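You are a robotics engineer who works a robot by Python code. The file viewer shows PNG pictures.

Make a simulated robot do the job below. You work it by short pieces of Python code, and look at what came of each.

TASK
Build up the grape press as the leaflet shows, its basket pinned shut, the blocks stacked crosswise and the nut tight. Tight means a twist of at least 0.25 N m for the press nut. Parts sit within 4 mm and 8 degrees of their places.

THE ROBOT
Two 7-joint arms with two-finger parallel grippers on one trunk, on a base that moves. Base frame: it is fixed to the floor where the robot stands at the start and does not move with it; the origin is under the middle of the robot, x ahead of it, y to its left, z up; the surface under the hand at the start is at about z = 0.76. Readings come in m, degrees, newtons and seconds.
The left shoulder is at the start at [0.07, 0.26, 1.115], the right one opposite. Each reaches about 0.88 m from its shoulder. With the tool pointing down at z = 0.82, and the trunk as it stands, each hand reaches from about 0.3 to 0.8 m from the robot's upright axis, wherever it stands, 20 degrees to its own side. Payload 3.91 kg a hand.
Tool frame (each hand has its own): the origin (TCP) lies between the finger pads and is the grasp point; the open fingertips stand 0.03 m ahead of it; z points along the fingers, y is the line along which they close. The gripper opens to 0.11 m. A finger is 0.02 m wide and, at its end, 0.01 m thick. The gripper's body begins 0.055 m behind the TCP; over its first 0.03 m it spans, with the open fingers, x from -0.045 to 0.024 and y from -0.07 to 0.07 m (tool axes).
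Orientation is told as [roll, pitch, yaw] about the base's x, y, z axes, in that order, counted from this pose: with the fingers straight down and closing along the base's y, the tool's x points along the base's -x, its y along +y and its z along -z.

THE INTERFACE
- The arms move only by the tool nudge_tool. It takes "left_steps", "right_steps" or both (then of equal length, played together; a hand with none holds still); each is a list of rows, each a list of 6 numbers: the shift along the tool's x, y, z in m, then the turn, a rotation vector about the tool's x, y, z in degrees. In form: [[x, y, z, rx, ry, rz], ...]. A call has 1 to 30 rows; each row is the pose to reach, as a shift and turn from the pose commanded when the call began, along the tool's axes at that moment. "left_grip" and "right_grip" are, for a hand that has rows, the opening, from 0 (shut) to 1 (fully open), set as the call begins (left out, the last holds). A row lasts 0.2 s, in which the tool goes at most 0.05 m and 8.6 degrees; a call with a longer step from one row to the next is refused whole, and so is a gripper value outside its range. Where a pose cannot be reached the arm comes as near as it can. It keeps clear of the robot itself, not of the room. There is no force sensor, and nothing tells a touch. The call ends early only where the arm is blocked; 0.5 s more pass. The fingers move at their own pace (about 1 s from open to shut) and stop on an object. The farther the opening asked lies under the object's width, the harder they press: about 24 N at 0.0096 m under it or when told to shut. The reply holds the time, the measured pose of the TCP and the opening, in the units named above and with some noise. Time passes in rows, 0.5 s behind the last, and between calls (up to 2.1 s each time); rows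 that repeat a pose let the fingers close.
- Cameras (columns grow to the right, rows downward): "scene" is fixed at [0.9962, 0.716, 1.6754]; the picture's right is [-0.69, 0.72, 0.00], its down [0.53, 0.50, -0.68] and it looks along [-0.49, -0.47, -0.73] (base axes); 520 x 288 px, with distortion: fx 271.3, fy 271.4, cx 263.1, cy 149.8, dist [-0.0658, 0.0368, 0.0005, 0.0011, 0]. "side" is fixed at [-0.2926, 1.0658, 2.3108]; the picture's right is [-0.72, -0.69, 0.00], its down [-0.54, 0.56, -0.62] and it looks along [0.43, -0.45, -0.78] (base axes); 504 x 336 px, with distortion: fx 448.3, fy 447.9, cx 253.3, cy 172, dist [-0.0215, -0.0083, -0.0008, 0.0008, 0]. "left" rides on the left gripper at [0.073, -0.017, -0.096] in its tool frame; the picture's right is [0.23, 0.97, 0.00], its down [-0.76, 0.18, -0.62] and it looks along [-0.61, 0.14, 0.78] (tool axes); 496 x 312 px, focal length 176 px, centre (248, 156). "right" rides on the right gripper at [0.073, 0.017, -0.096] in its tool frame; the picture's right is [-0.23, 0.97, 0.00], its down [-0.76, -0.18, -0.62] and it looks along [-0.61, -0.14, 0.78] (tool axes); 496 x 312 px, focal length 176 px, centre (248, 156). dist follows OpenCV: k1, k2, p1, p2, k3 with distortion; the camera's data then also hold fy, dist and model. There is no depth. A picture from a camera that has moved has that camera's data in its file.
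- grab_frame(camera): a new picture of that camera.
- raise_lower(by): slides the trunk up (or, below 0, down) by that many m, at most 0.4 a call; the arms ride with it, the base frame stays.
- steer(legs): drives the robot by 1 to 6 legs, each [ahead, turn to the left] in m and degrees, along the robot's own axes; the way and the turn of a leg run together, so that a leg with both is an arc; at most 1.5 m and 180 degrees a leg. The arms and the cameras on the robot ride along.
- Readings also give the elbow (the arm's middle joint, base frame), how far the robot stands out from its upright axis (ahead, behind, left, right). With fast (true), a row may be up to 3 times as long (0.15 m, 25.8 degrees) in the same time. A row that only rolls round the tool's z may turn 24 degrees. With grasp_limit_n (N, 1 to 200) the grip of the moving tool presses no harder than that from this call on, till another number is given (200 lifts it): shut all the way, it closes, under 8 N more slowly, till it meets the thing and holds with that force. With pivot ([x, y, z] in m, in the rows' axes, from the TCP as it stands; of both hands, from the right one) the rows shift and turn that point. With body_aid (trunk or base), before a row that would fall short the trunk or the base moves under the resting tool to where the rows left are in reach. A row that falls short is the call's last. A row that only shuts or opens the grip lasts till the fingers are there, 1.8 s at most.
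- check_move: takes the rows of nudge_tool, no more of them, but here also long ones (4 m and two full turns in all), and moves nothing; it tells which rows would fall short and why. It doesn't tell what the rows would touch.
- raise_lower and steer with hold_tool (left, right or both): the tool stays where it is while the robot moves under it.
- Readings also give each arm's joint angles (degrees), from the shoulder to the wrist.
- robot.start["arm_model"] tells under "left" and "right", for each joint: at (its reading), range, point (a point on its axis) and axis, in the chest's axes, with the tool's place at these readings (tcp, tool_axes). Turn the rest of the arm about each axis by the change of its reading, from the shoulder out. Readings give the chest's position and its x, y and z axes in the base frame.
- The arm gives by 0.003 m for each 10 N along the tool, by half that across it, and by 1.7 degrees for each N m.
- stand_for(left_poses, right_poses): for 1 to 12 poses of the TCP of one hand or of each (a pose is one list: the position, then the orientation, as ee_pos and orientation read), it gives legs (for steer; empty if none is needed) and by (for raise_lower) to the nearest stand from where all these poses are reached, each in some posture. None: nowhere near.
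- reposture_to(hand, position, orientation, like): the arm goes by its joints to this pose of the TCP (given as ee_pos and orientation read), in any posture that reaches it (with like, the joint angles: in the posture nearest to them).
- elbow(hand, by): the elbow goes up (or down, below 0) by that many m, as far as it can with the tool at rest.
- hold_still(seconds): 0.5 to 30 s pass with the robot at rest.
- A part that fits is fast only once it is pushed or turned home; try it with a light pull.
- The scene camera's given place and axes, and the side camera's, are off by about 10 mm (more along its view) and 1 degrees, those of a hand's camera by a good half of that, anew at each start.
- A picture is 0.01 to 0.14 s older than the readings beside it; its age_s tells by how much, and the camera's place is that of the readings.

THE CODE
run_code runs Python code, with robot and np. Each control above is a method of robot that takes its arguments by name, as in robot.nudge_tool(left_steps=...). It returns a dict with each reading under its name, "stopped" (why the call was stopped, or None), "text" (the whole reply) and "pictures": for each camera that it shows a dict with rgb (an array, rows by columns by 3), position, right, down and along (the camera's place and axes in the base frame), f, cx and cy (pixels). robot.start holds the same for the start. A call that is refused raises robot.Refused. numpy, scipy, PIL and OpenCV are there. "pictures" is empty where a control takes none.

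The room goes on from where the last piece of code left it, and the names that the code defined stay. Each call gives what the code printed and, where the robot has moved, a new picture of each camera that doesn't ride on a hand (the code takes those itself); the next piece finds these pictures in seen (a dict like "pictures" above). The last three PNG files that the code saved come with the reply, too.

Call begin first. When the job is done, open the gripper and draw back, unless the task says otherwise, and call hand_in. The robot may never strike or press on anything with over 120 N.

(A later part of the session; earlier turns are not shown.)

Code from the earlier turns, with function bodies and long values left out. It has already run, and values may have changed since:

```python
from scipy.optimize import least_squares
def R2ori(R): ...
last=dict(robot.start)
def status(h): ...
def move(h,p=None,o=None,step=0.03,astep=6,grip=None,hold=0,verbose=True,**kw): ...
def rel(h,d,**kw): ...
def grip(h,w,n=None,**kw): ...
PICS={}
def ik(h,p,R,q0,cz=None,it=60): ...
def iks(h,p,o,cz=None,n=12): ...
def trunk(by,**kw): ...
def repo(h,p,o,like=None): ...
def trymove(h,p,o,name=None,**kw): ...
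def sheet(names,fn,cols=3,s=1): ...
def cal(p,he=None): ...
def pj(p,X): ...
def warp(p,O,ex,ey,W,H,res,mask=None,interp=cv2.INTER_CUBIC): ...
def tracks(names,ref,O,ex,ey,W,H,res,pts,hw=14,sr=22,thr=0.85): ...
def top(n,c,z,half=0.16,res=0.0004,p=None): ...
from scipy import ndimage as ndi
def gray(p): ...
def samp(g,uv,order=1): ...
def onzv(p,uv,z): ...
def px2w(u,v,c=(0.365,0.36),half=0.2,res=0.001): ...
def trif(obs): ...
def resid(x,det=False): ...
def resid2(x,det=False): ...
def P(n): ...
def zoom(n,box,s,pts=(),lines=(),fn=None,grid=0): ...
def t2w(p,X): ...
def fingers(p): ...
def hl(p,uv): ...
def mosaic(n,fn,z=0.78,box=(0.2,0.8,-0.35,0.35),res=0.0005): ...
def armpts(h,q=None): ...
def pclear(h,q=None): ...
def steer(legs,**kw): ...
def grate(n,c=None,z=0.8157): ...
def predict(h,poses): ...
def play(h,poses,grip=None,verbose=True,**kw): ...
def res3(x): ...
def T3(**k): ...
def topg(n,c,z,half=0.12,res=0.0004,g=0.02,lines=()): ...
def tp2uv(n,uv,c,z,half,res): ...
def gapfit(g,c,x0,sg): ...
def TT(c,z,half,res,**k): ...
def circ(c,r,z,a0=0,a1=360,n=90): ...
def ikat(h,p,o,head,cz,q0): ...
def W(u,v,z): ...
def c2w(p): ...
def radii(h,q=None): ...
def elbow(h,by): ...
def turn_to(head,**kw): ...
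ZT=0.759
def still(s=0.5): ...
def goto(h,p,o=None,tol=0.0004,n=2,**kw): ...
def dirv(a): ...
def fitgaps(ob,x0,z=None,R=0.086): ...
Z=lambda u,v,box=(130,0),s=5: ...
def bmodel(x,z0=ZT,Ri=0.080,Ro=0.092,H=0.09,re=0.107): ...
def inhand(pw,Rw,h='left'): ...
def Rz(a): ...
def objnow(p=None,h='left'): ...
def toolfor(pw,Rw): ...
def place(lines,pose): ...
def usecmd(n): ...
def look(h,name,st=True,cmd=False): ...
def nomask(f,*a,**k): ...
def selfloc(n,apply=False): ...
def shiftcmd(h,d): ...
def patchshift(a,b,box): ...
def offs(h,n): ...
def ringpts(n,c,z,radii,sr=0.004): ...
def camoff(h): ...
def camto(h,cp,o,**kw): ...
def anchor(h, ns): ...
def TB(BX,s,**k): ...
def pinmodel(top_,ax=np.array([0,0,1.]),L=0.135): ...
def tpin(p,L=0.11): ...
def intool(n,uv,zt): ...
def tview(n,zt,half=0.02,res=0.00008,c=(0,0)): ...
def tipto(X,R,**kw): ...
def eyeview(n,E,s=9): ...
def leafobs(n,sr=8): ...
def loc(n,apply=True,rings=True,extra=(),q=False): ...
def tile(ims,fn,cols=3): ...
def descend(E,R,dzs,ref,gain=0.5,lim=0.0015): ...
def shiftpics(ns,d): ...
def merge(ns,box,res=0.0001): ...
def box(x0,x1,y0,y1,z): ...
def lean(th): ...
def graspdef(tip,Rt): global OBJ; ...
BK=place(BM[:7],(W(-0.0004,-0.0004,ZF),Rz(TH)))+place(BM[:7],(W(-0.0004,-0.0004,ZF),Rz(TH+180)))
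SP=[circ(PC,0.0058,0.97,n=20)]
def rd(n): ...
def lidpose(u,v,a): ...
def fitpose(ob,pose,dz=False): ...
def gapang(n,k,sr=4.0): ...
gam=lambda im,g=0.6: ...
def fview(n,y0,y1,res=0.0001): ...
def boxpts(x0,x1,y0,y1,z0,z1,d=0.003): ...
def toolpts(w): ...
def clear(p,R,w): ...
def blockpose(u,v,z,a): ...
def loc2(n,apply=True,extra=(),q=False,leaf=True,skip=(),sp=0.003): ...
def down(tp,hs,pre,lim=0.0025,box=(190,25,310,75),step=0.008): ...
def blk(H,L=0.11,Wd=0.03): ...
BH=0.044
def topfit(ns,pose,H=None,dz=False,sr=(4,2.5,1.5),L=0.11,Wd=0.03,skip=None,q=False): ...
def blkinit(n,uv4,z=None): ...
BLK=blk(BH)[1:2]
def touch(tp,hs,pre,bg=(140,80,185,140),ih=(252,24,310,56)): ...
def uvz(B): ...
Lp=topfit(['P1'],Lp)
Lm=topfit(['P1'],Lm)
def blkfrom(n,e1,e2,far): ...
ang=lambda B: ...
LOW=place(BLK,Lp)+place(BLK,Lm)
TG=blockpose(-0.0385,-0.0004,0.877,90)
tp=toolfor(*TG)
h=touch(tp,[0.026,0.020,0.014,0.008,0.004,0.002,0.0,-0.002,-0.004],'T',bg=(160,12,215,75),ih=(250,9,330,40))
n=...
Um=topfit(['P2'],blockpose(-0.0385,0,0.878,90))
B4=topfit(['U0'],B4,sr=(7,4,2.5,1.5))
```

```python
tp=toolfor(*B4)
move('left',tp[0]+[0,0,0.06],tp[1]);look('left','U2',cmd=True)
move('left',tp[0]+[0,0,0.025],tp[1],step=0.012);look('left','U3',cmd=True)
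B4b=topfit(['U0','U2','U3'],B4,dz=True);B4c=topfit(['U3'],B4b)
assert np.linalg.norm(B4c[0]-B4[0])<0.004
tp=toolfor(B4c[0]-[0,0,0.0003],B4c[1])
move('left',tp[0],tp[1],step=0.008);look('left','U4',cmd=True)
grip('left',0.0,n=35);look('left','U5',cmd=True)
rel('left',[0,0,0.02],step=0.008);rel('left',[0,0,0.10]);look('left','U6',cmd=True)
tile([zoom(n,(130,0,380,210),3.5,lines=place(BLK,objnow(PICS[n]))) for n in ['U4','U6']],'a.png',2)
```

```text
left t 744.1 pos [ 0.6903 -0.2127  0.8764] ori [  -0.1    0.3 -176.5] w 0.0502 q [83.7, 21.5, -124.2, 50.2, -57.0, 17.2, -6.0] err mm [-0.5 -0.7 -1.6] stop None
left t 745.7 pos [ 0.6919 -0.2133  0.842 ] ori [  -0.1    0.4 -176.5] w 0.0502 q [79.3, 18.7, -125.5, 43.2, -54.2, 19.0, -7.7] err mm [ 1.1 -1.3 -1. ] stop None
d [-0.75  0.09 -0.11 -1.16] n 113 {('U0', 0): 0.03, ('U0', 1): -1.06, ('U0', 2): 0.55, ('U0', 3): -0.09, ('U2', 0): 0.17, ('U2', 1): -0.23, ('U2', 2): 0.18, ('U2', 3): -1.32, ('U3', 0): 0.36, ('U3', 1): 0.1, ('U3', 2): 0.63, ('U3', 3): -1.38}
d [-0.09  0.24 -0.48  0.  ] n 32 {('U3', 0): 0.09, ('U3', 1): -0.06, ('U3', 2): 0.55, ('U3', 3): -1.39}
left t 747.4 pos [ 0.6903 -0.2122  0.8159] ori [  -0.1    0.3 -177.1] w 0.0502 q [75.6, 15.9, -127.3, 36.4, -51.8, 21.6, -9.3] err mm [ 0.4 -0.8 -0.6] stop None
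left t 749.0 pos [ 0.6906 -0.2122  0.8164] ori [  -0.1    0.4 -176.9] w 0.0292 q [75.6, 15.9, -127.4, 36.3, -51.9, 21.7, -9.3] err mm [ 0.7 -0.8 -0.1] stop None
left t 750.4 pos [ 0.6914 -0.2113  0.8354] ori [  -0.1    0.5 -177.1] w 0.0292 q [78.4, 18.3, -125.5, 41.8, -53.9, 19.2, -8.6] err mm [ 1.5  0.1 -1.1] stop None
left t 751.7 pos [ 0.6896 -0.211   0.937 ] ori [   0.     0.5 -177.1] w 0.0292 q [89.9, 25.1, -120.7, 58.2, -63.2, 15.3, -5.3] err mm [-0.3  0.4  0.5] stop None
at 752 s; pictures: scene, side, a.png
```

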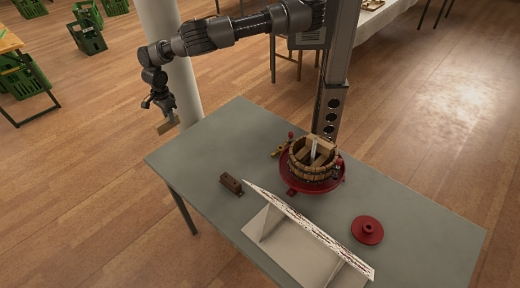

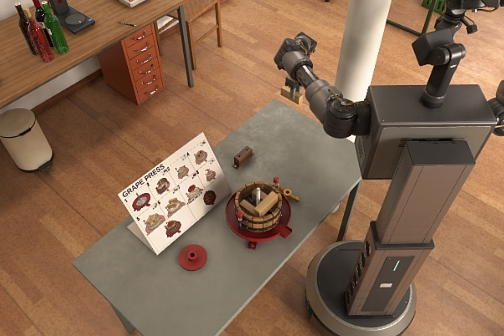

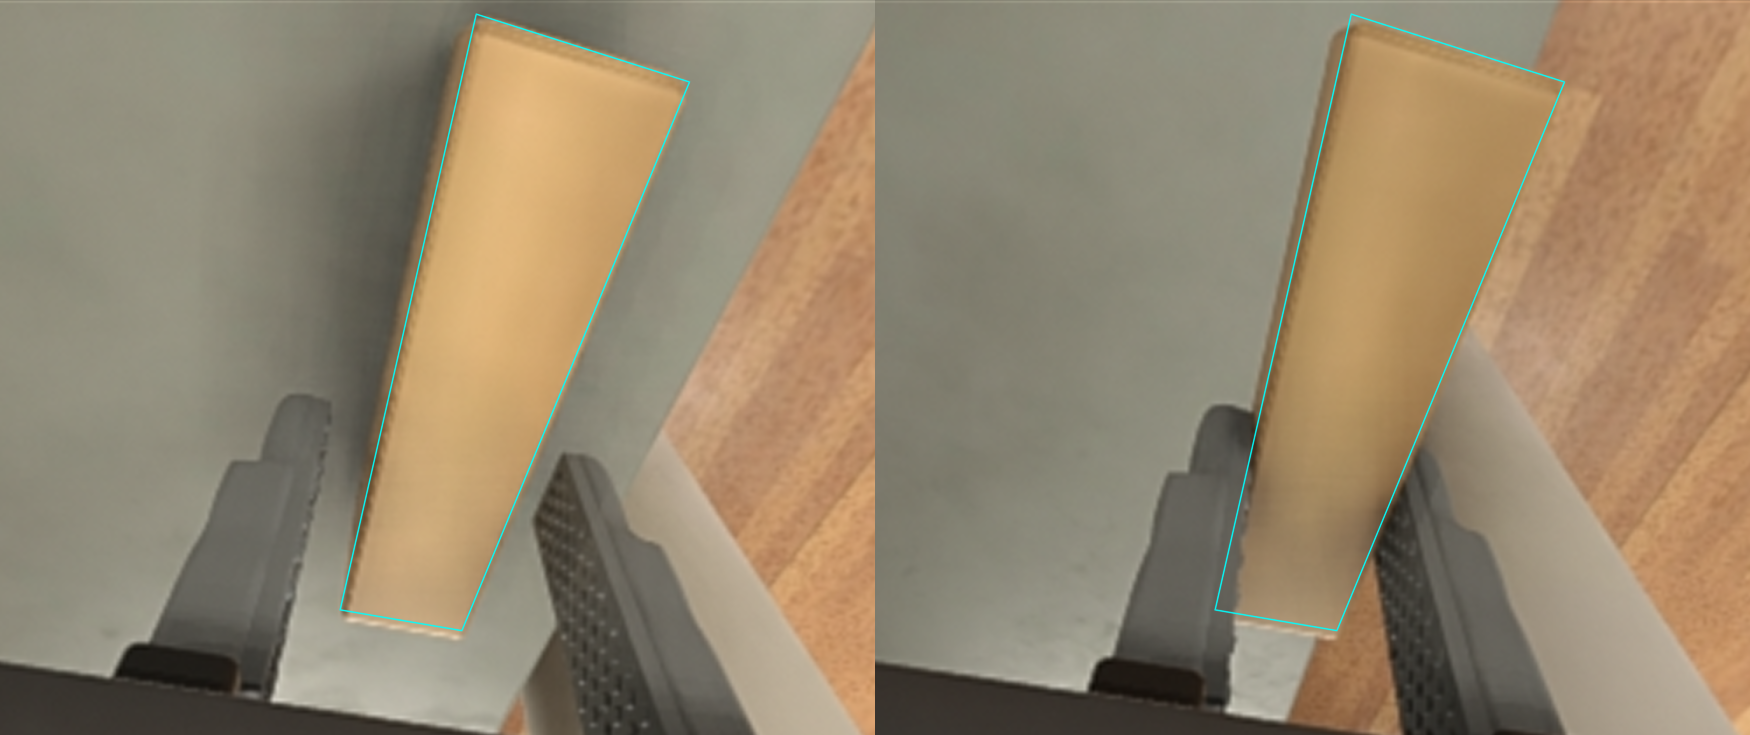

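```python
move('left',[0.60,-0.14,0.99],[0,0,-180])
move('left',[0.48,-0.11,1.0],[0,0,-200])
trunk(0.09);turn_to(14)
graspdef([-0.021,0,BH-0.017],lean(0))
TG=blockpose(0.0385,-0.0003,0.878,-90);tp=toolfor(*TG);print(tp[0],R2ori(tp[1]),clear(*tp,0.036))
move('left',[0.39,0.34,1.09],[0,0,-210])
move('left',tp[0]+[0,0,0.15],tp[1])
look('left','V0');look('left','V0b');anchor('left',['V0','V0b'])
x=loc2('V0',apply=False)
move('left',tp[0]+[0,0,0.105],tp[1],step=0.02);look('left','V1',cmd=True);x=loc2('V1',apply=False)
LOW=place(BLK,Lp)+place(BLK,Lm)+place(BLK,Um)
tile([zoom(n,(150,0,400,210),3.5,lines=BK+SP+LOW+place(BLK,objnow(PICS[n]))) for n in ('V0','V1')],'a.png',2)
```

```text
left t 753.6 pos [ 0.5995 -0.1404  0.9903] ori [   0.1    0.1 -179.8] w 0.0292 q [98.9, 40.2, -117.3, 99.2, -67.7, 3.2, 13.1] err mm [-0.5 -0.4  0.3] stop None
left t 755.1 pos [ 0.4794 -0.1117  0.9989] ori [ -0.1   0.1 160.1] w 0.0292 q [99.3, 38.8, -114.9, 126.0, -70.4, -5.2, 19.7] err mm [-0.6 -1.7 -1.1] stop None
chest [0.0014, -0.0005, 1.3976] None
base [0.0005, -0.002, 13.8] [0.0012, -0.0004, 1.3976] None
pillar 0.183 0.701
[0.4393 0.3608 0.935 ] [ 0.   0.  93.2] {'fing-sp': np.float64(4.0), 'fing-wall': np.float64(7.7)}
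left t 763.4 pos [0.3882 0.3394 1.0914] ori [  0.1  -0.1 150. ] w 0.0291 q [101.5, 33.2, -117.5, 117.3, -66.9, -0.7, -52.0] err mm [-1.8 -0.6  1.4] stop None
left t 765.9 pos [0.4385 0.3602 1.0876] ori [ 0.   0.1 93.3] w 0.0291 q [103.0, 30.4, -122.4, 105.1, -62.3, 4.4, -118.0] err mm [-0.8 -0.6  2.6] stop None
anchor [-1.37  0.45  2.  ] [-0.07 -0.02  0.14] sd [0.53 0.57 0.5 ]
V0 true-assumed mm [ 0.21  1.48 -0.01] deg [0.04 0.24 0.02] n 77 gaps [2, 3, 4, 5, 10, 11, 12, 13] [ 0.  -0.   0.1  0.4  0.3 -0.5 -1.2  0. ]
left t 767.9 pos [0.4397 0.3608 1.0393] ori [ 0.1  0.1 93.4] w 0.0291 q [97.3, 29.4, -123.6, 101.2, -59.3, 0.7, -120.4] err mm [ 0.4 -0.  -0.7] stop None
V1 true-assumed mm [-0.09  2.23 -0.2 ] deg [-0.06  0.21  0.19] n 63 gaps [3, 4, 5, 11, 13] [ 0.1  0.1  0.4 -0.7  0. ]
at 768 s; pictures: scene, side, a.png
```

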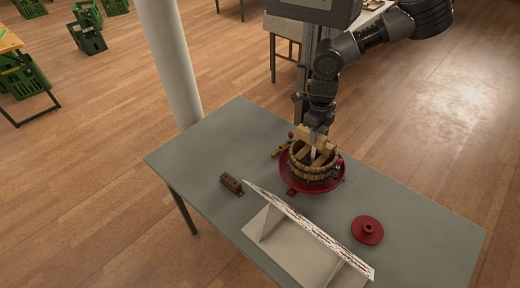

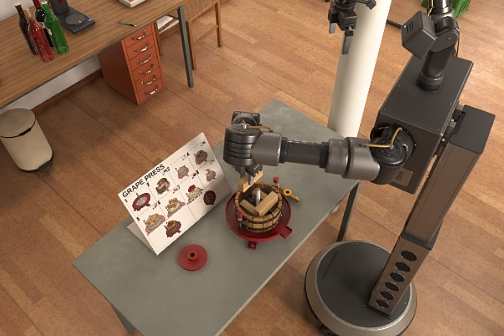

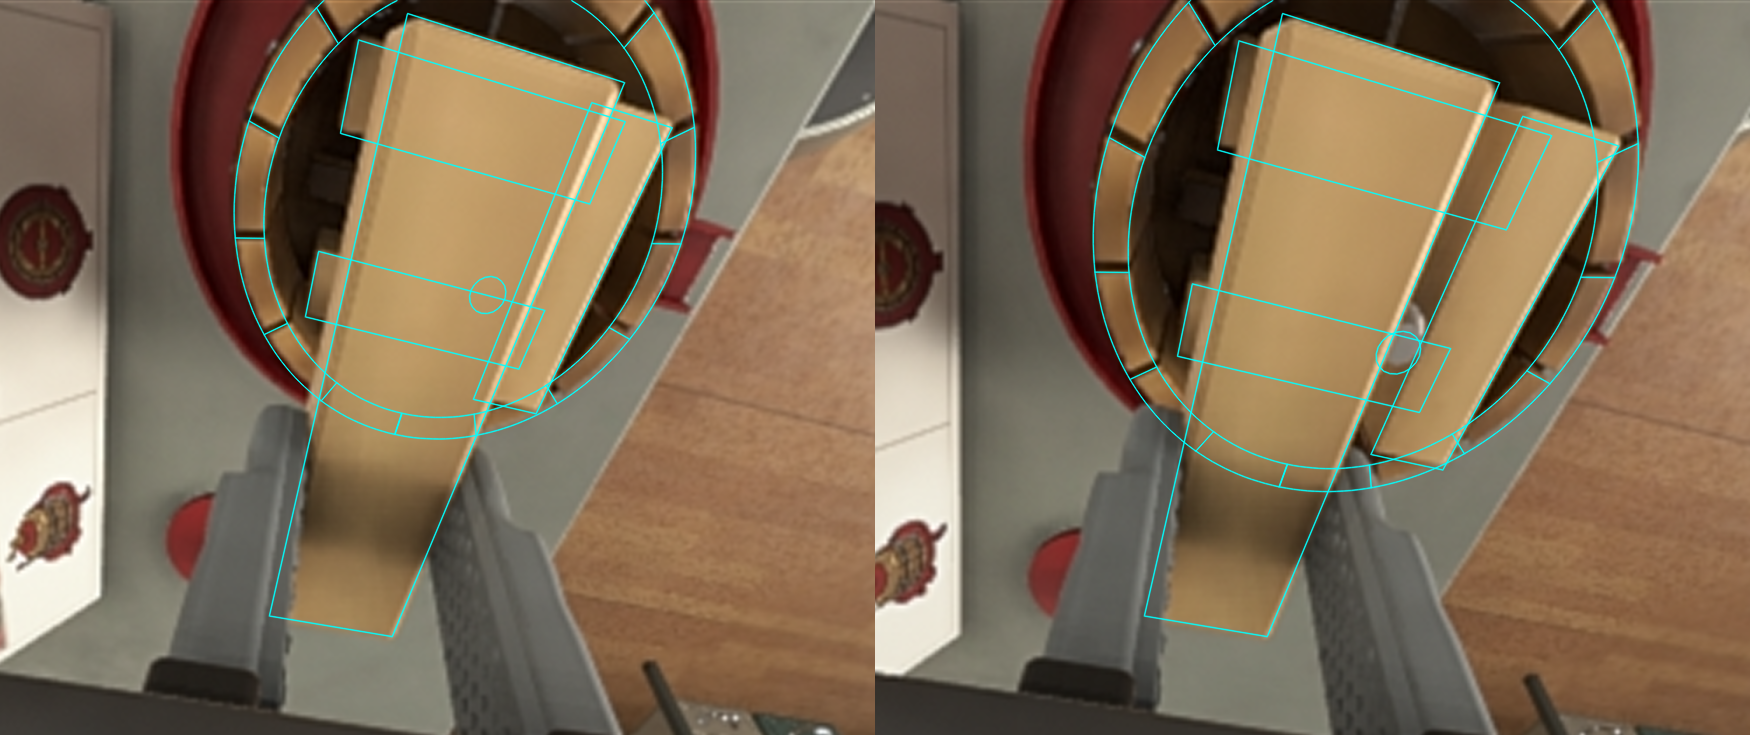

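```python
shiftcmd('left',np.array([-0.0005,0.0019,0.0]))
move('left',tp[0]+[0,0,0.06],tp[1],step=0.015);look('left','V2',cmd=True);x=loc2('V2',apply=False)
move('left',tp[0]+[0,0,0.028],tp[1],step=0.008);look('left','V3',cmd=True);x=loc2('V3',apply=False)
print(rd('V2')*1000,rd('V3')*1000)
tile([zoom(n,(150,0,400,210),3.5,lines=BK+SP+LOW+place(BLK,objnow(PICS[n]))) for n in ('V2','V3')],'a.png',2)
```

```text
left t 769.7 pos [0.4402 0.3591 0.9941] ori [ 0.   0.1 93.3] w 0.0291 q [91.8, 27.9, -124.6, 96.8, -56.2, -2.1, -122.7] err mm [ 0.9 -1.7 -0.9] stop None
V2 true-assumed mm [ 0.38 -0.47 -1.17] deg [-0.04  0.06  0.18] n 42 gaps [3, 4, 10, 11] [-0.   0.1  0.  -0.5]
left t 771.4 pos [0.4388 0.3591 0.9624] ori [ 0.   0.1 93.4] w 0.0291 q [86.9, 27.5, -123.0, 93.0, -55.6, -4.4, -125.5] err mm [-0.5 -1.7 -0.6] stop None
V3 true-assumed mm [-0.47 -0.65 -1.05] deg [-0.04 -0.03  0.24] n 29 gaps [3, 4, 10, 11] [-0.3 -0.1 -0.5 -0.6]
[ 1.3829 -2.0485 -1.05  ] [-0.4171 -1.1985 -0.35  ]
at 772 s; pictures: scene, side, a.png
```

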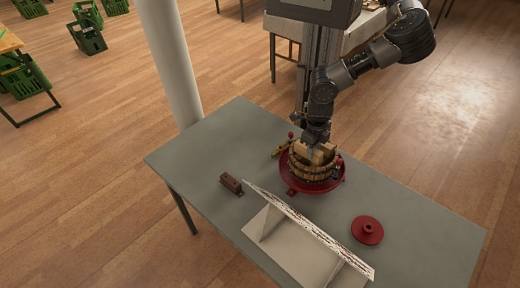

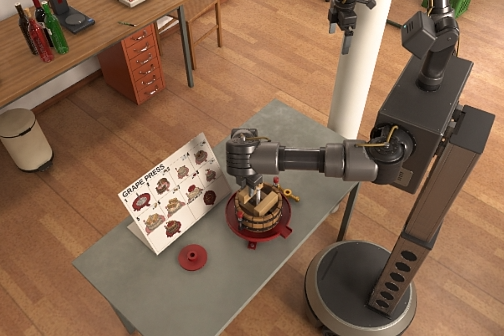

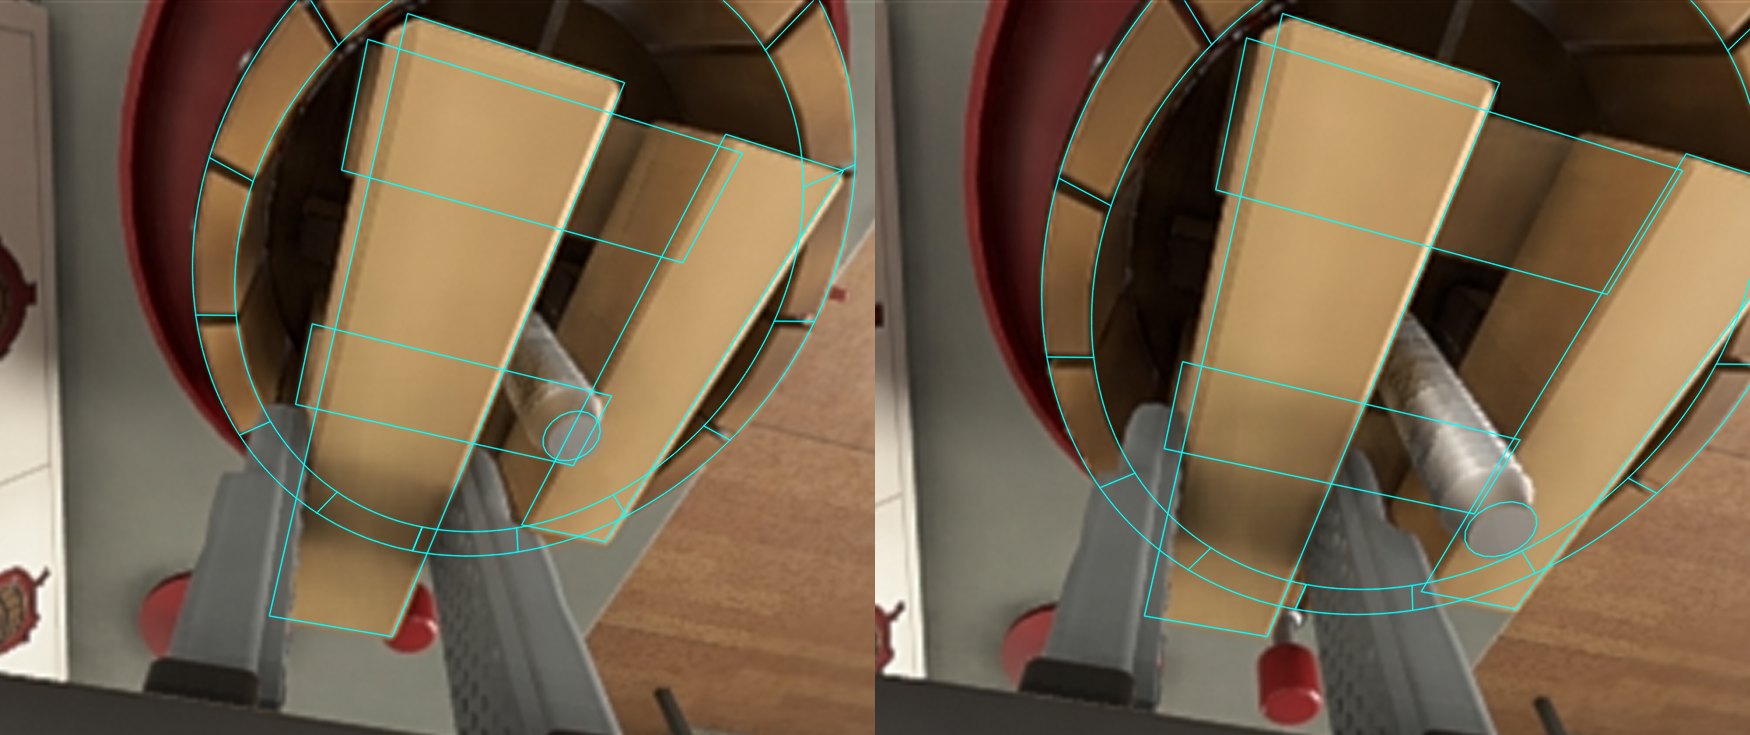

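```python
h=touch(tp,[0.026,0.020,0.014,0.008,0.005,0.003,0.001,-0.001,-0.003,-0.005],'X',bg=(160,12,215,75),ih=(250,9,330,40));print(h)
```

```text
X1 0.02 rd [ 0.6 -1.3 -1.2] bg [-1.26  0.69  0.98] px/mm 0.24 inhand [ 0.1 -0.   1. ]
X2 0.014 rd [ 0.5 -0.6 -0.9] bg [-1.26  0.98  0.98] px/mm 0.27 inhand [ 0.19 -0.01  0.99]
X3 0.008 rd [ 0.4 -1.1 -1.2] bg [-2.64  1.96  0.97] px/mm 0.55 inhand [0.22 0.01 0.99]
X4 0.005 rd [-0.5 -1.9 -2. ] bg [-1.99  1.25  0.99] px/mm 0.78 inhand [0.19 0.   0.99]
X5 0.003 rd [ 0.1 -2.2 -0.9] bg [-0.22  0.11  0.99] px/mm 0.12 inhand [ 0.23 -0.01  0.99]
X6 0.001 rd [-0.  -1.2 -1. ] bg [-0.1   0.23  0.99] px/mm 0.13 inhand [ 0.3  -0.01  0.98]
X7 -0.001 rd [ 0.1 -0.7  0.8] bg [0.08 0.3  0.99] px/mm 0.16 inhand [0.34 0.01 0.98]
X8 -0.003 rd [-0.  -0.9  2.8] bg [0.04 0.19 1.  ] px/mm 0.10 inhand [0.34 0.01 0.98]
X9 -0.005 rd [-0.  -1.1  4.7] bg [0.06 0.28 1.  ] px/mm 0.14 inhand [0.41 0.05 0.98]
-0.005
at 783 s; pictures: scene, side
```

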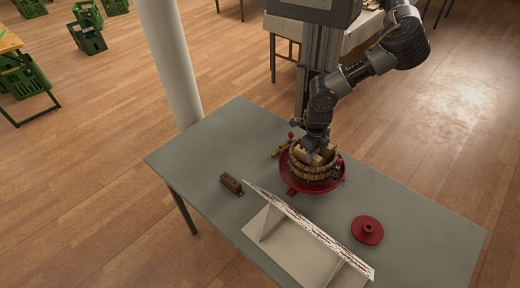

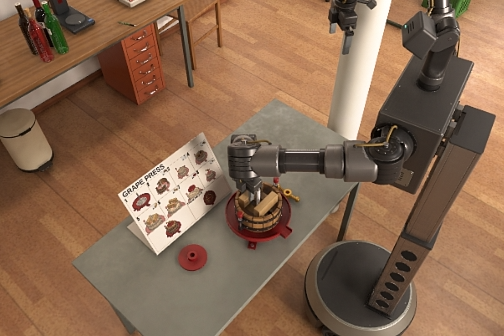

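```python
move('left',tp[0]+[0,0,0.0003],tp[1],verbose=False)
grip('left',0.036)
move('left',tp[0]+[0,0,0.022],tp[1],step=0.005,verbose=False)
move('left',tp[0]+[0,0,0.09],tp[1],step=0.015)
move('left',[0.419,0.341,1.05],[0,14,93.2],grip=0.9);look('left','P3',cmd=True);loc2('P3',leaf=False)
Um=topfit(['P3'],Um);Up=topfit(['P3'],blockpose(0.0385,0,0.878,90));print(uvz(Um),uvz(Up))
zoom('P3',(130,0,380,210),4,lines=BK+SP+place(BLK,Lp)+place(BLK,Lm)+place(BLK,Um)+place(BLK,Up),fn='a.png');
```

```text
left t 784.3 pos [0.4377 0.3581 0.9337] ori [ 0.4 -0.2 92.9] w 0.0364 q [83.7, 26.2, -123.7, 89.2, -53.6, -5.0, -127.9] err mm [-1.6 -2.7 -1.6] stop None
left t 787.1 pos [0.4398 0.3585 1.025 ] ori [ 0.4 -0.1 92.9] w 0.0364 q [93.6, 29.5, -120.3, 99.3, -61.6, -1.1, -122.3] err mm [ 0.5 -2.3 -0. ] stop None
left t 788.4 pos [0.419  0.3375 1.05  ] ori [-0.2 13.9 92.9] w 0.0994 q [93.4, 38.6, -115.6, 106.0, -55.3, 4.2, -124.9] err mm [ 0.  -3.5  0. ] stop None
P3 true-assumed mm [-0.6   0.26 -0.18] deg [-0.03 -0.23 -0.44] n 0 gaps [0, 1, 2, 3, 4, 5, 6, 7, 8, 9, 10, 11, 12, 13] [ 0.1  0.2  0.2 -0.3 -0.4 -0.3  0.1  0.5  0.2  0.  -0.1 -0.5 -0.6  0.1]
d [-0.6  -0.3  -0.06  0.  ] n 40 {('P3', 0): 0.29, ('P3', 1): -0.21, ('P3', 2): 0.2, ('P3', 3): -0.13}
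d [-0.37 -0.8  -0.01  0.  ] n 40 {('P3', 0): -0.3, ('P3', 1): -0.36, ('P3', 2): -0.29, ('P3', 3): -0.14}
(array([-39.8,  -0.4, 878. ]), np.float64(90.1)) (array([ 38.1,  -0.8, 878. ]), np.float64(90.0))
at 789 s; pictures: scene, side, a.png
```

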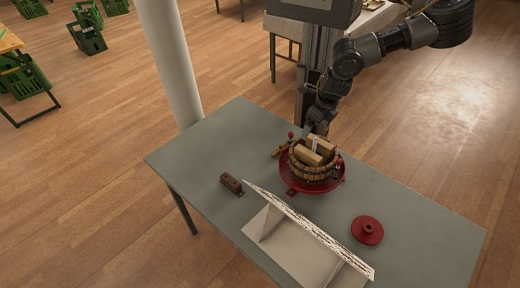

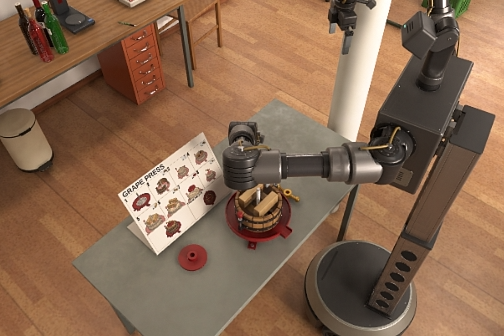

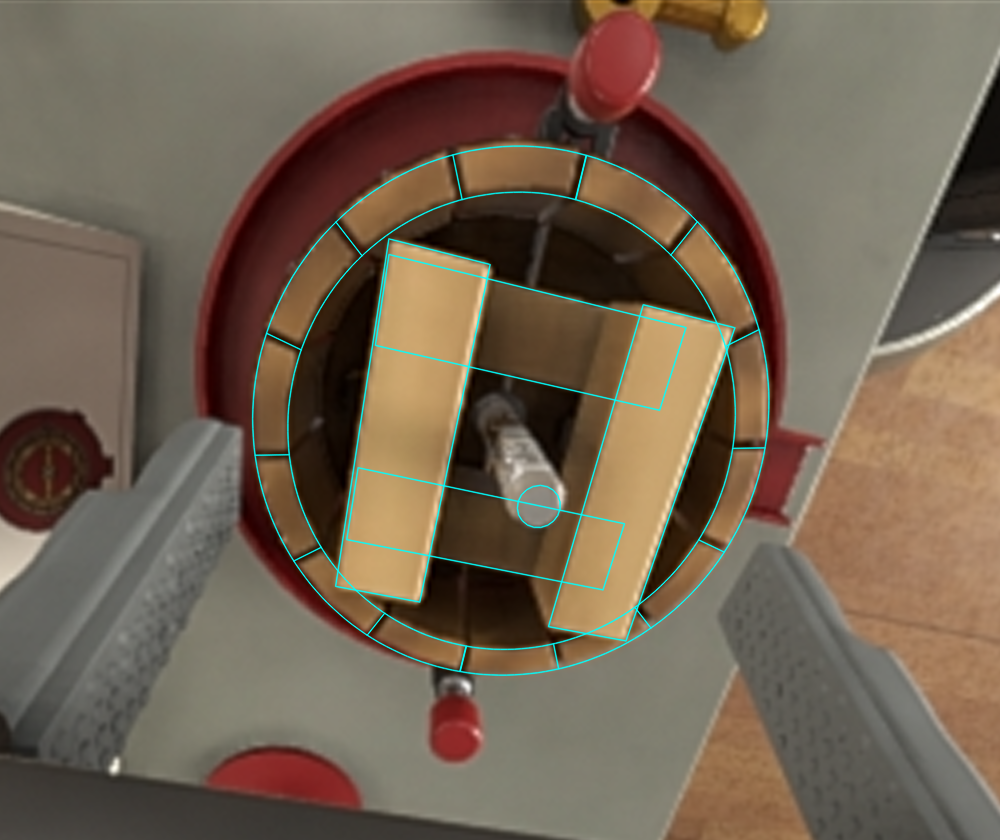

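```python
move('left',[0.40,0.38,1.08],[0,0,-200],grip=0.06/0.11)
move('left',[0.41,0.45,1.08],[0,0,-120])
print(ikat('left',[0.4605,0.6416,0.80],[0,0,-87],13.8,1.398,last['left_joint angles']))
move('left',[0.44,0.62,1.0],[0,0,-87])
look('left','Y0',cmd=True);x=loc2('Y0',apply=False)
move('left',[0.46,0.63,0.90],[0,0,-87])
look('left','Y1',cmd=True);x=loc2('Y1',apply=False)
sheet(['Y0','Y1'],'a.png',2,1.7)
```

```text
left t 791.7 pos [0.4006 0.3778 1.0786] ori [  0.    0.1 159.8] w 0.0603 q [96.4, 38.2, -112.9, 111.3, -70.5, -1.9, -52.2] err mm [ 0.6 -2.2 -1.4] stop None
left t 795.0 pos [0.4094 0.4489 1.0778] ori [   0.    -0.3 -120.1] w 0.0603 q [97.2, 44.7, -112.8, 103.2, -71.5, 1.2, 13.7] err mm [-0.6 -1.1 -2.2] stop None
(array([  55.,   19., -147.,    2.,   -6.,   54.,   47.]), np.float64(0.1566), 0, array([0.26, 0.44, 1.17]))
left t 796.8 pos [0.4406 0.6179 0.999 ] ori [ -0.2  -0.4 -87.4] w 0.0603 q [86.9, 44.2, -118.4, 61.5, -61.7, 12.3, 9.8] err mm [ 0.6 -2.1 -1. ] stop None
Y0 true-assumed mm [-0.37 -2.55 -0.88] deg [-0.29 -0.12 -0.31] n 44 gaps [] []
left t 798.7 pos [0.4608 0.6282 0.8996] ori [  0.1  -0.2 -87. ] w 0.0603 q [72.0, 29.9, -123.2, 30.3, -51.8, 25.4, 3.3] err mm [ 0.8 -1.8 -0.4] stop None
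Y1 true-assumed mm [ 1.2  -2.43 -1.08] deg [-0.21 -0.02  0.07] n 20 gaps [] []
at 799 s; pictures: scene, side, a.png
```

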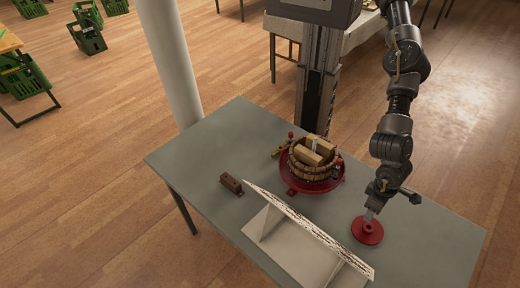

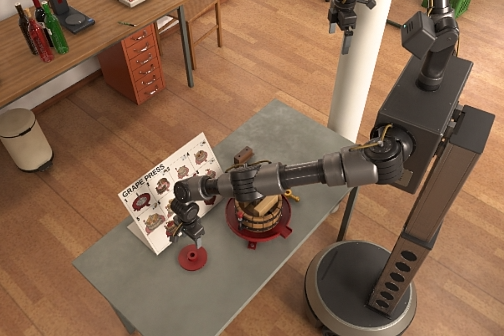

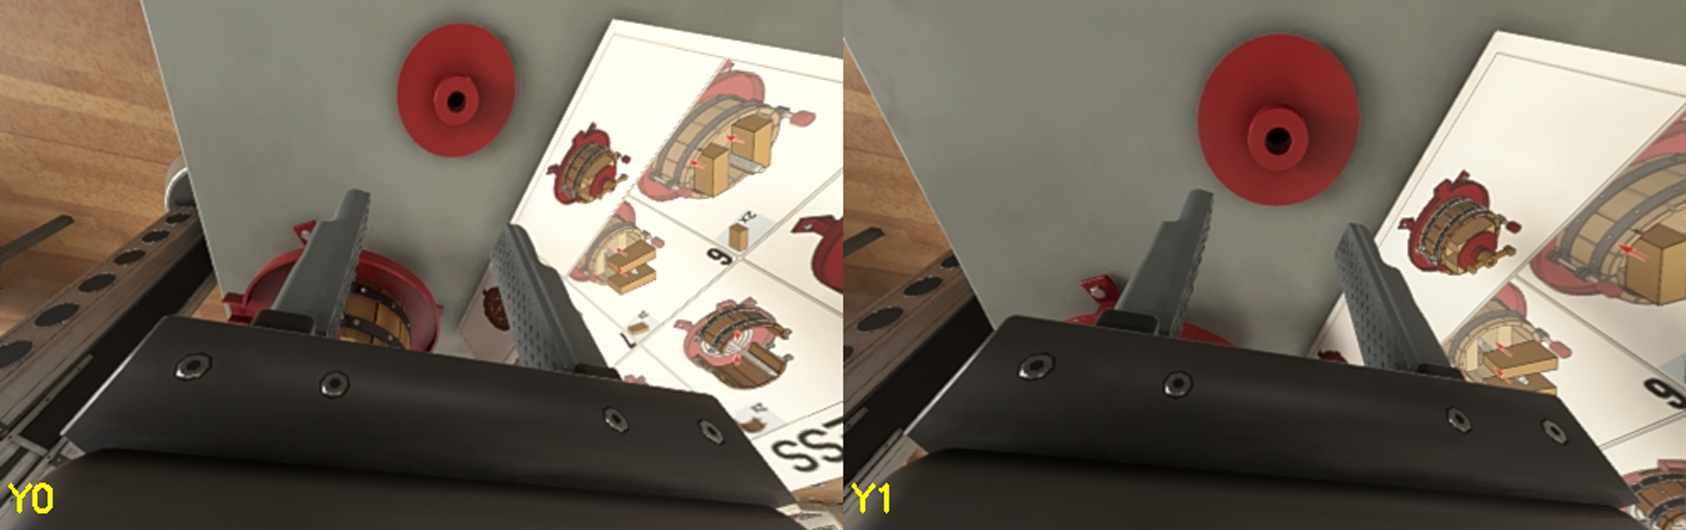

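```python
move('left',[0.45,0.63,1.02]);trunk(-0.11)
move('left',[0.4605,0.641,0.88],[0,0,-87]);look('left','Y2');look('left','Y2b');anchor('left',['Y2','Y2b'])
move('left',[0.4605,0.641,0.83],[0,0,-87],step=0.015);look('left','Y3',cmd=True)
c0=np.array([0.4605,0.6416])
def platelines(c,z=ZT): return [circ([c[0],c[1],z+0.008],0.056),circ([c[0],c[1],z+0.024],0.02),circ([c[0],c[1],z+0.024],0.009)]
try: L=platelines(c0)
except Exception as e: print(e);L=[]
tile([zoom(n,(150,0,380,200),3.8,lines=L) for n in ('Y2','Y3')],'a.png',2)
```

```text
left t 800.7 pos [0.4507 0.629  1.02  ] ori [  0.1   0.  -87. ] w 0.0603 q [87.5, 43.4, -115.6, 57.4, -65.5, 12.8, 6.5] err mm [ 0.7 -1.   0. ] stop None
chest [0.0001, -0.0002, 1.2876] None
left t 803.6 pos [0.4615 0.6395 0.8795] ori [  0.   -0.1 -87. ] w 0.0603 q [83.6, 38.6, -118.7, 46.1, -61.8, 18.2, 2.7] err mm [ 1.  -1.5 -0.5] stop None
anchor [ 0.66 -0.18  0.22] [-0.13 -0.09 -0.49] sd [0.44 0.97 0.98]
left t 805.8 pos [0.4603 0.6408 0.8279] ori [ -0.2   0.2 -86.9] w 0.0603 q [76.8, 33.8, -120.4, 36.0, -57.1, 21.8, 1.0] err mm [-0.2 -0.2 -2.1] stop None
circ() missing 1 required positional argument: 'z'
at 806 s; pictures: scene, side, a.png
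```

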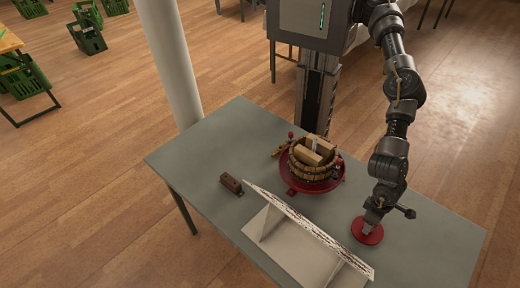

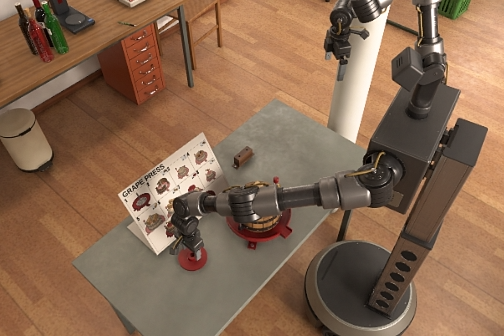

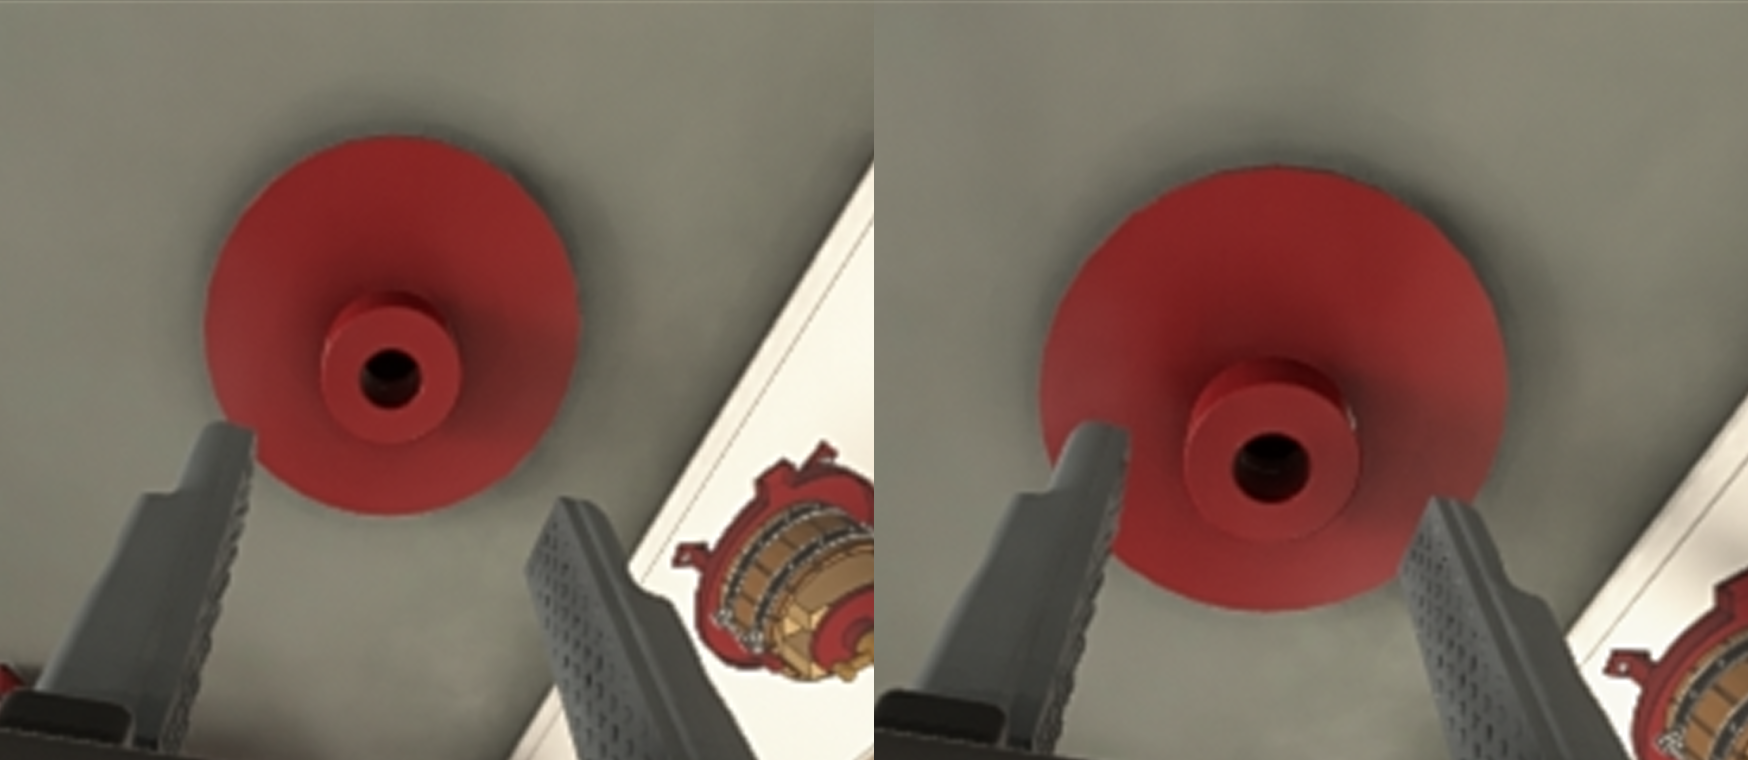

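```python
def ringobs(n,c,r,z,chan,sign,sr=4,angs=None,thr=5,vmax=198):
    p=P(n);g=chan(p['rgb'].astype(float));out=[]
    for a in (np.arange(0,360,8) if angs is None else angs):
        e=np.array([np.cos(np.radians(a)),np.sin(np.radians(a)),0]);X=np.r_[c[:2],z]+r*e;uv=pj(p,X)[0];t=pj(p,X+0.0005*np.array([-e[1],e[0],0]))[0]-uv;t/=np.linalg.norm(t);nn=np.array([t[1],-t[0]])
        if nn@(pj(p,X+0.001*e)[0]-uv)<0: nn=-nn
        if not(3<uv[0]<492 and 3<uv[1]<vmax): continue
        tt=np.arange(-sr-1,sr+1.01,0.1);pr=samp(g,uv+tt[:,None]*nn)
        if np.isnan(pr).any(): continue
        d=sign*ndi.gaussian_filter1d(pr,4,order=1)[10:-10]*10;i=d.argmax()
        if d[i]<thr or i==0 or i==len(d)-1: continue
        out.append((p,uv+tt[10+i]*nn))
    return out
def ringfit(obs,c,r,z,fixz=True,fixr=False,q=False):
    def res(x):
        zz=z if fixz else x[3];rr=r if fixr else x[2]
        return np.r_[[(np.linalg.norm(onzv(p,uv[None],zz)[0,:2]-x[:2])-rr)*1000 for p,uv in obs],(x[3]-z)*10,(x[2]-r)*10]
    f=least_squares(res,np.r_[c[:2],r,z],loss='cauchy',f_scale=0.25,x_scale=0.001)
    if not q: print('c',f.x[:2].round(4),'r',f.x[2].round(4),'z',f.x[3].round(4),'n',len(obs),'mad',np.median(np.abs(f.fun)).round(2))
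    return f.x
red=lambda I:I[...,0]-I[...,1];Rch=lambda I:I[...,0]
ns=['Y2','Y3']
for n in ns:
    ringfit(ringobs(n,c0,0.056,0.767,red,-1,5,thr=15),c0,0.056,0.767);ringfit(ringobs(n,c0,0.009,0.783,Rch,1,5,thr=15),c0,0.009,0.783)
xd=ringfit(sum([ringobs(n,c0,0.056,0.767,red,-1,5,thr=15) for n in ns],[]),c0,0.056,0.767,fixz=False)
xh=ringfit(sum([ringobs(n,c0,0.009,0.783,Rch,1,5,thr=15) for n in ns],[]),c0,0.009,0.783,fixz=False)
def platelines(c,z=ZT): return [circ(c,0.056,z+0.008),circ(c,0.02,z+0.024),circ(c,0.02,z+0.008),circ(c,0.009,z+0.024)]
tile([zoom(n,(150,0,380,200),3.8,lines=platelines(xd[:2])) for n in ('Y2','Y3')],'a.png',2)
```

```text
c [0.4609 0.6421] r 0.0559 z 0.767 n 45 mad 0.11
c [0.4606 0.6418] r 0.0086 z 0.783 n 45 mad 0.1
c [0.4613 0.6414] r 0.0562 z 0.767 n 39 mad 0.09
c [0.4609 0.6412] r 0.0088 z 0.783 n 45 mad 0.07
c [0.4604 0.6437] r 0.0545 z 0.7718 n 84 mad 0.13
c [0.46   0.6436] r 0.0085 z 0.7876 n 90 mad 0.11
at 806 s; pictures: a.png
```

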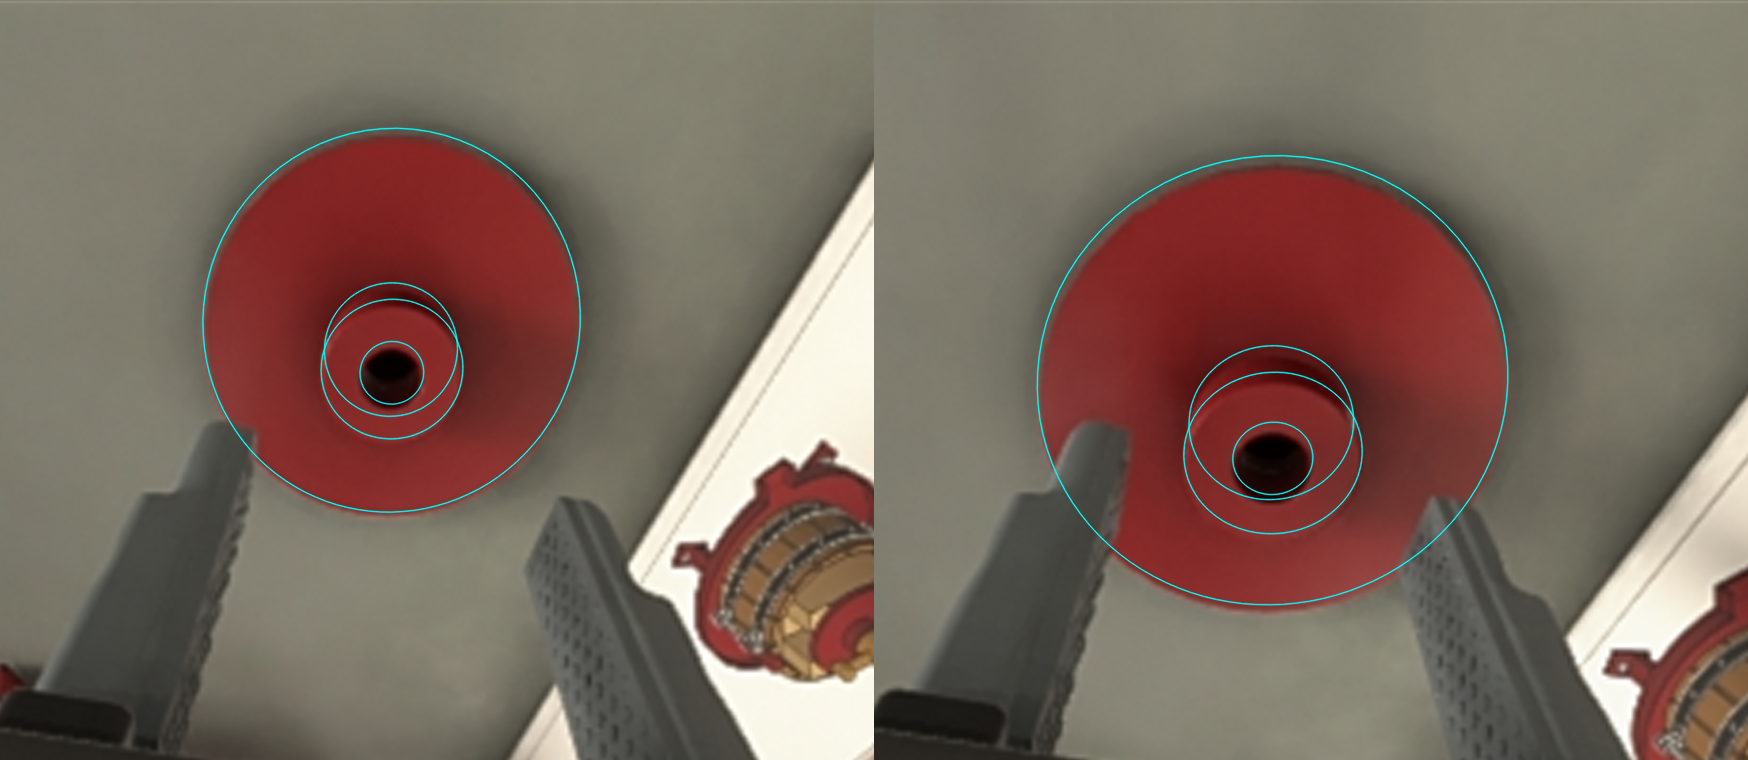

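```python
c0=np.array([0.4611,0.6413])
move('left',[*c0,0.812],[0,0,-87],step=0.008,grip=0.052/0.11)
move('left',[*c0,0.8005],[0,0,-87],step=0.004);look('left','Y4',cmd=True);print(rd('Y4')*1000)
xh=ringfit(ringobs('Y4',c0,0.009,0.783,Rch,1,5,thr=15),c0,0.009,0.783);xd=ringfit(ringobs('Y4',c0,0.056,0.767,red,-1,5,thr=15),c0,0.056,0.767)
zoom('Y4',(150,0,380,200),4,lines=platelines(xd[:2]),fn='a.png');
```

```text
left t 807.3 pos [0.461  0.6406 0.8122] ori [ -0.1   0.2 -86.9] w 0.0523 q [74.0, 30.9, -122.4, 29.8, -55.0, 25.5, 0.4] err mm [-0.1 -0.7  0.2] stop None
left t 808.4 pos [0.4599 0.6412 0.7993] ori [ -0.1   0.2 -87. ] w 0.0523 q [72.0, 28.7, -124.9, 25.1, -53.0, 28.9, 0.7] err mm [-1.2 -0.1 -1.2] stop None
[-0.2435 -0.4049  0.1   ]
c [0.4611 0.6407] r 0.0089 z 0.783 n 45 mad 0.07
c [0.4614 0.6409] r 0.0563 z 0.767 n 33 mad 0.11
at 809 s; pictures: scene, side, a.png
```

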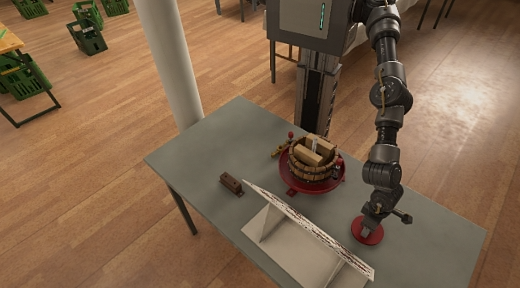

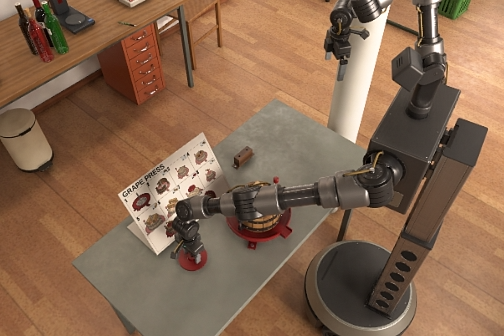

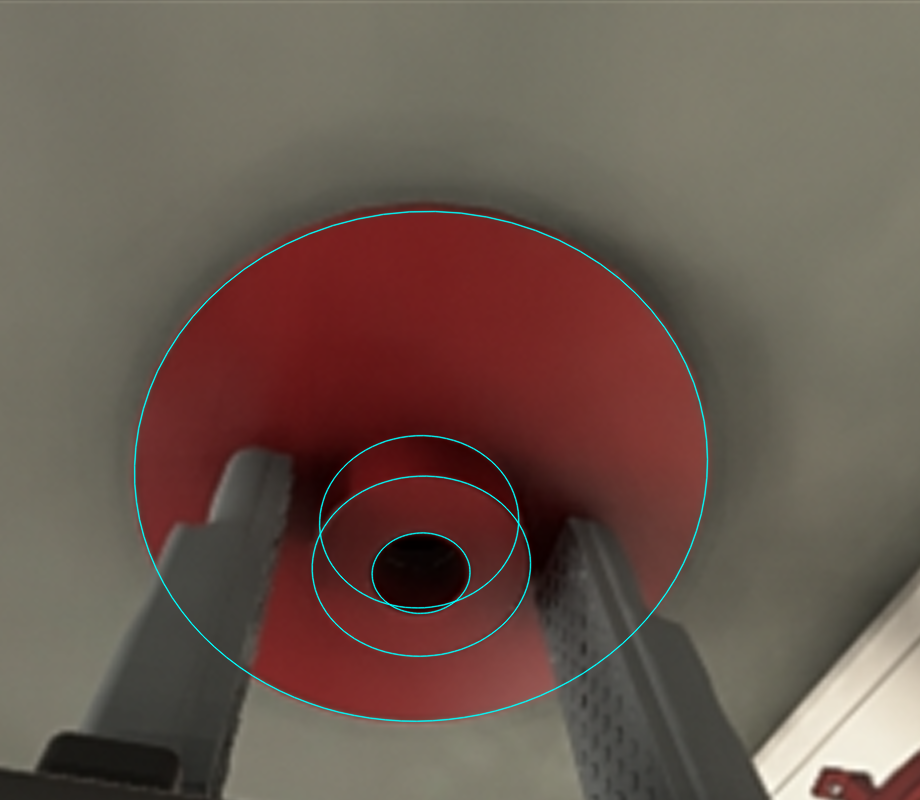

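```python
move('left',[0.4612,0.6409,0.8002],verbose=False)
grip('left',0.0,n=40);look('left','Y5',cmd=True)
rel('left',[0,0,0.02],step=0.007);look('left','Y6',cmd=True);print(rd('Y6')*1000)
rel('left',[-0.01,0,0.12]);look('left','Y7',cmd=True)
for n in ['Y5','Y6','Y7']:
    m=PICS[n]['tool'][0];zb=m[2]-0.0412
    xh=ringfit(ringobs(n,m,0.009,zb+0.024,Rch,1,4,thr=10),m,0.009,zb+0.024,q=True);xd=ringfit(ringobs(n,m,0.056,zb+0.008,red,-1,4,thr=15),m,0.056,zb+0.008,q=True)
    R=PICS[n]['tool'][1];print(n,'hole',(R.T@np.r_[xh[:2]-m[:2],0]*1000).round(2),xh[2].round(4),'disc',(R.T@np.r_[xd[:2]-m[:2],0]*1000).round(2),xd[2].round(4))
zoom('Y7',(150,0,380,200),4,lines=platelines(m[:2],zb),fn='a.png');
```

```text
left t 810.4 pos [0.4606 0.6419 0.7996] ori [ -0.1   0.3 -87.2] w 0.0386 q [71.9, 28.5, -125.0, 24.8, -52.9, 29.2, 0.6] err mm [-0.6  1.  -0.6] stop None
left t 812.0 pos [0.4612 0.6414 0.8189] ori [ -0.1   0.3 -87.1] w 0.0383 q [75.2, 32.2, -120.7, 32.4, -56.4, 23.3, 0.1] err mm [ 0.   0.5 -1.3] stop None
[ 0.6065  0.3951 -1.25  ]
left t 814.0 pos [0.4511 0.6406 0.9394] ori [ -0.2   0.3 -87.1] w 0.0383 q [90.2, 44.0, -114.2, 55.9, -70.0, 13.1, 3.5] err mm [-0.1 -0.3 -0.8] stop None
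Y5 hole [-0.77  0.31 -0.  ] 0.009 disc [-0.56  0.59 -0.  ] 0.0564
Y6 hole [-0.73  0.26 -0.  ] 0.009 disc [-0.62  0.55 -0.  ] 0.0564
Y7 hole [-0.76  0.24 -0.  ] 0.009 disc [-0.83  0.53 -0.  ] 0.0564
at 815 s; pictures: scene, side, a.png
```

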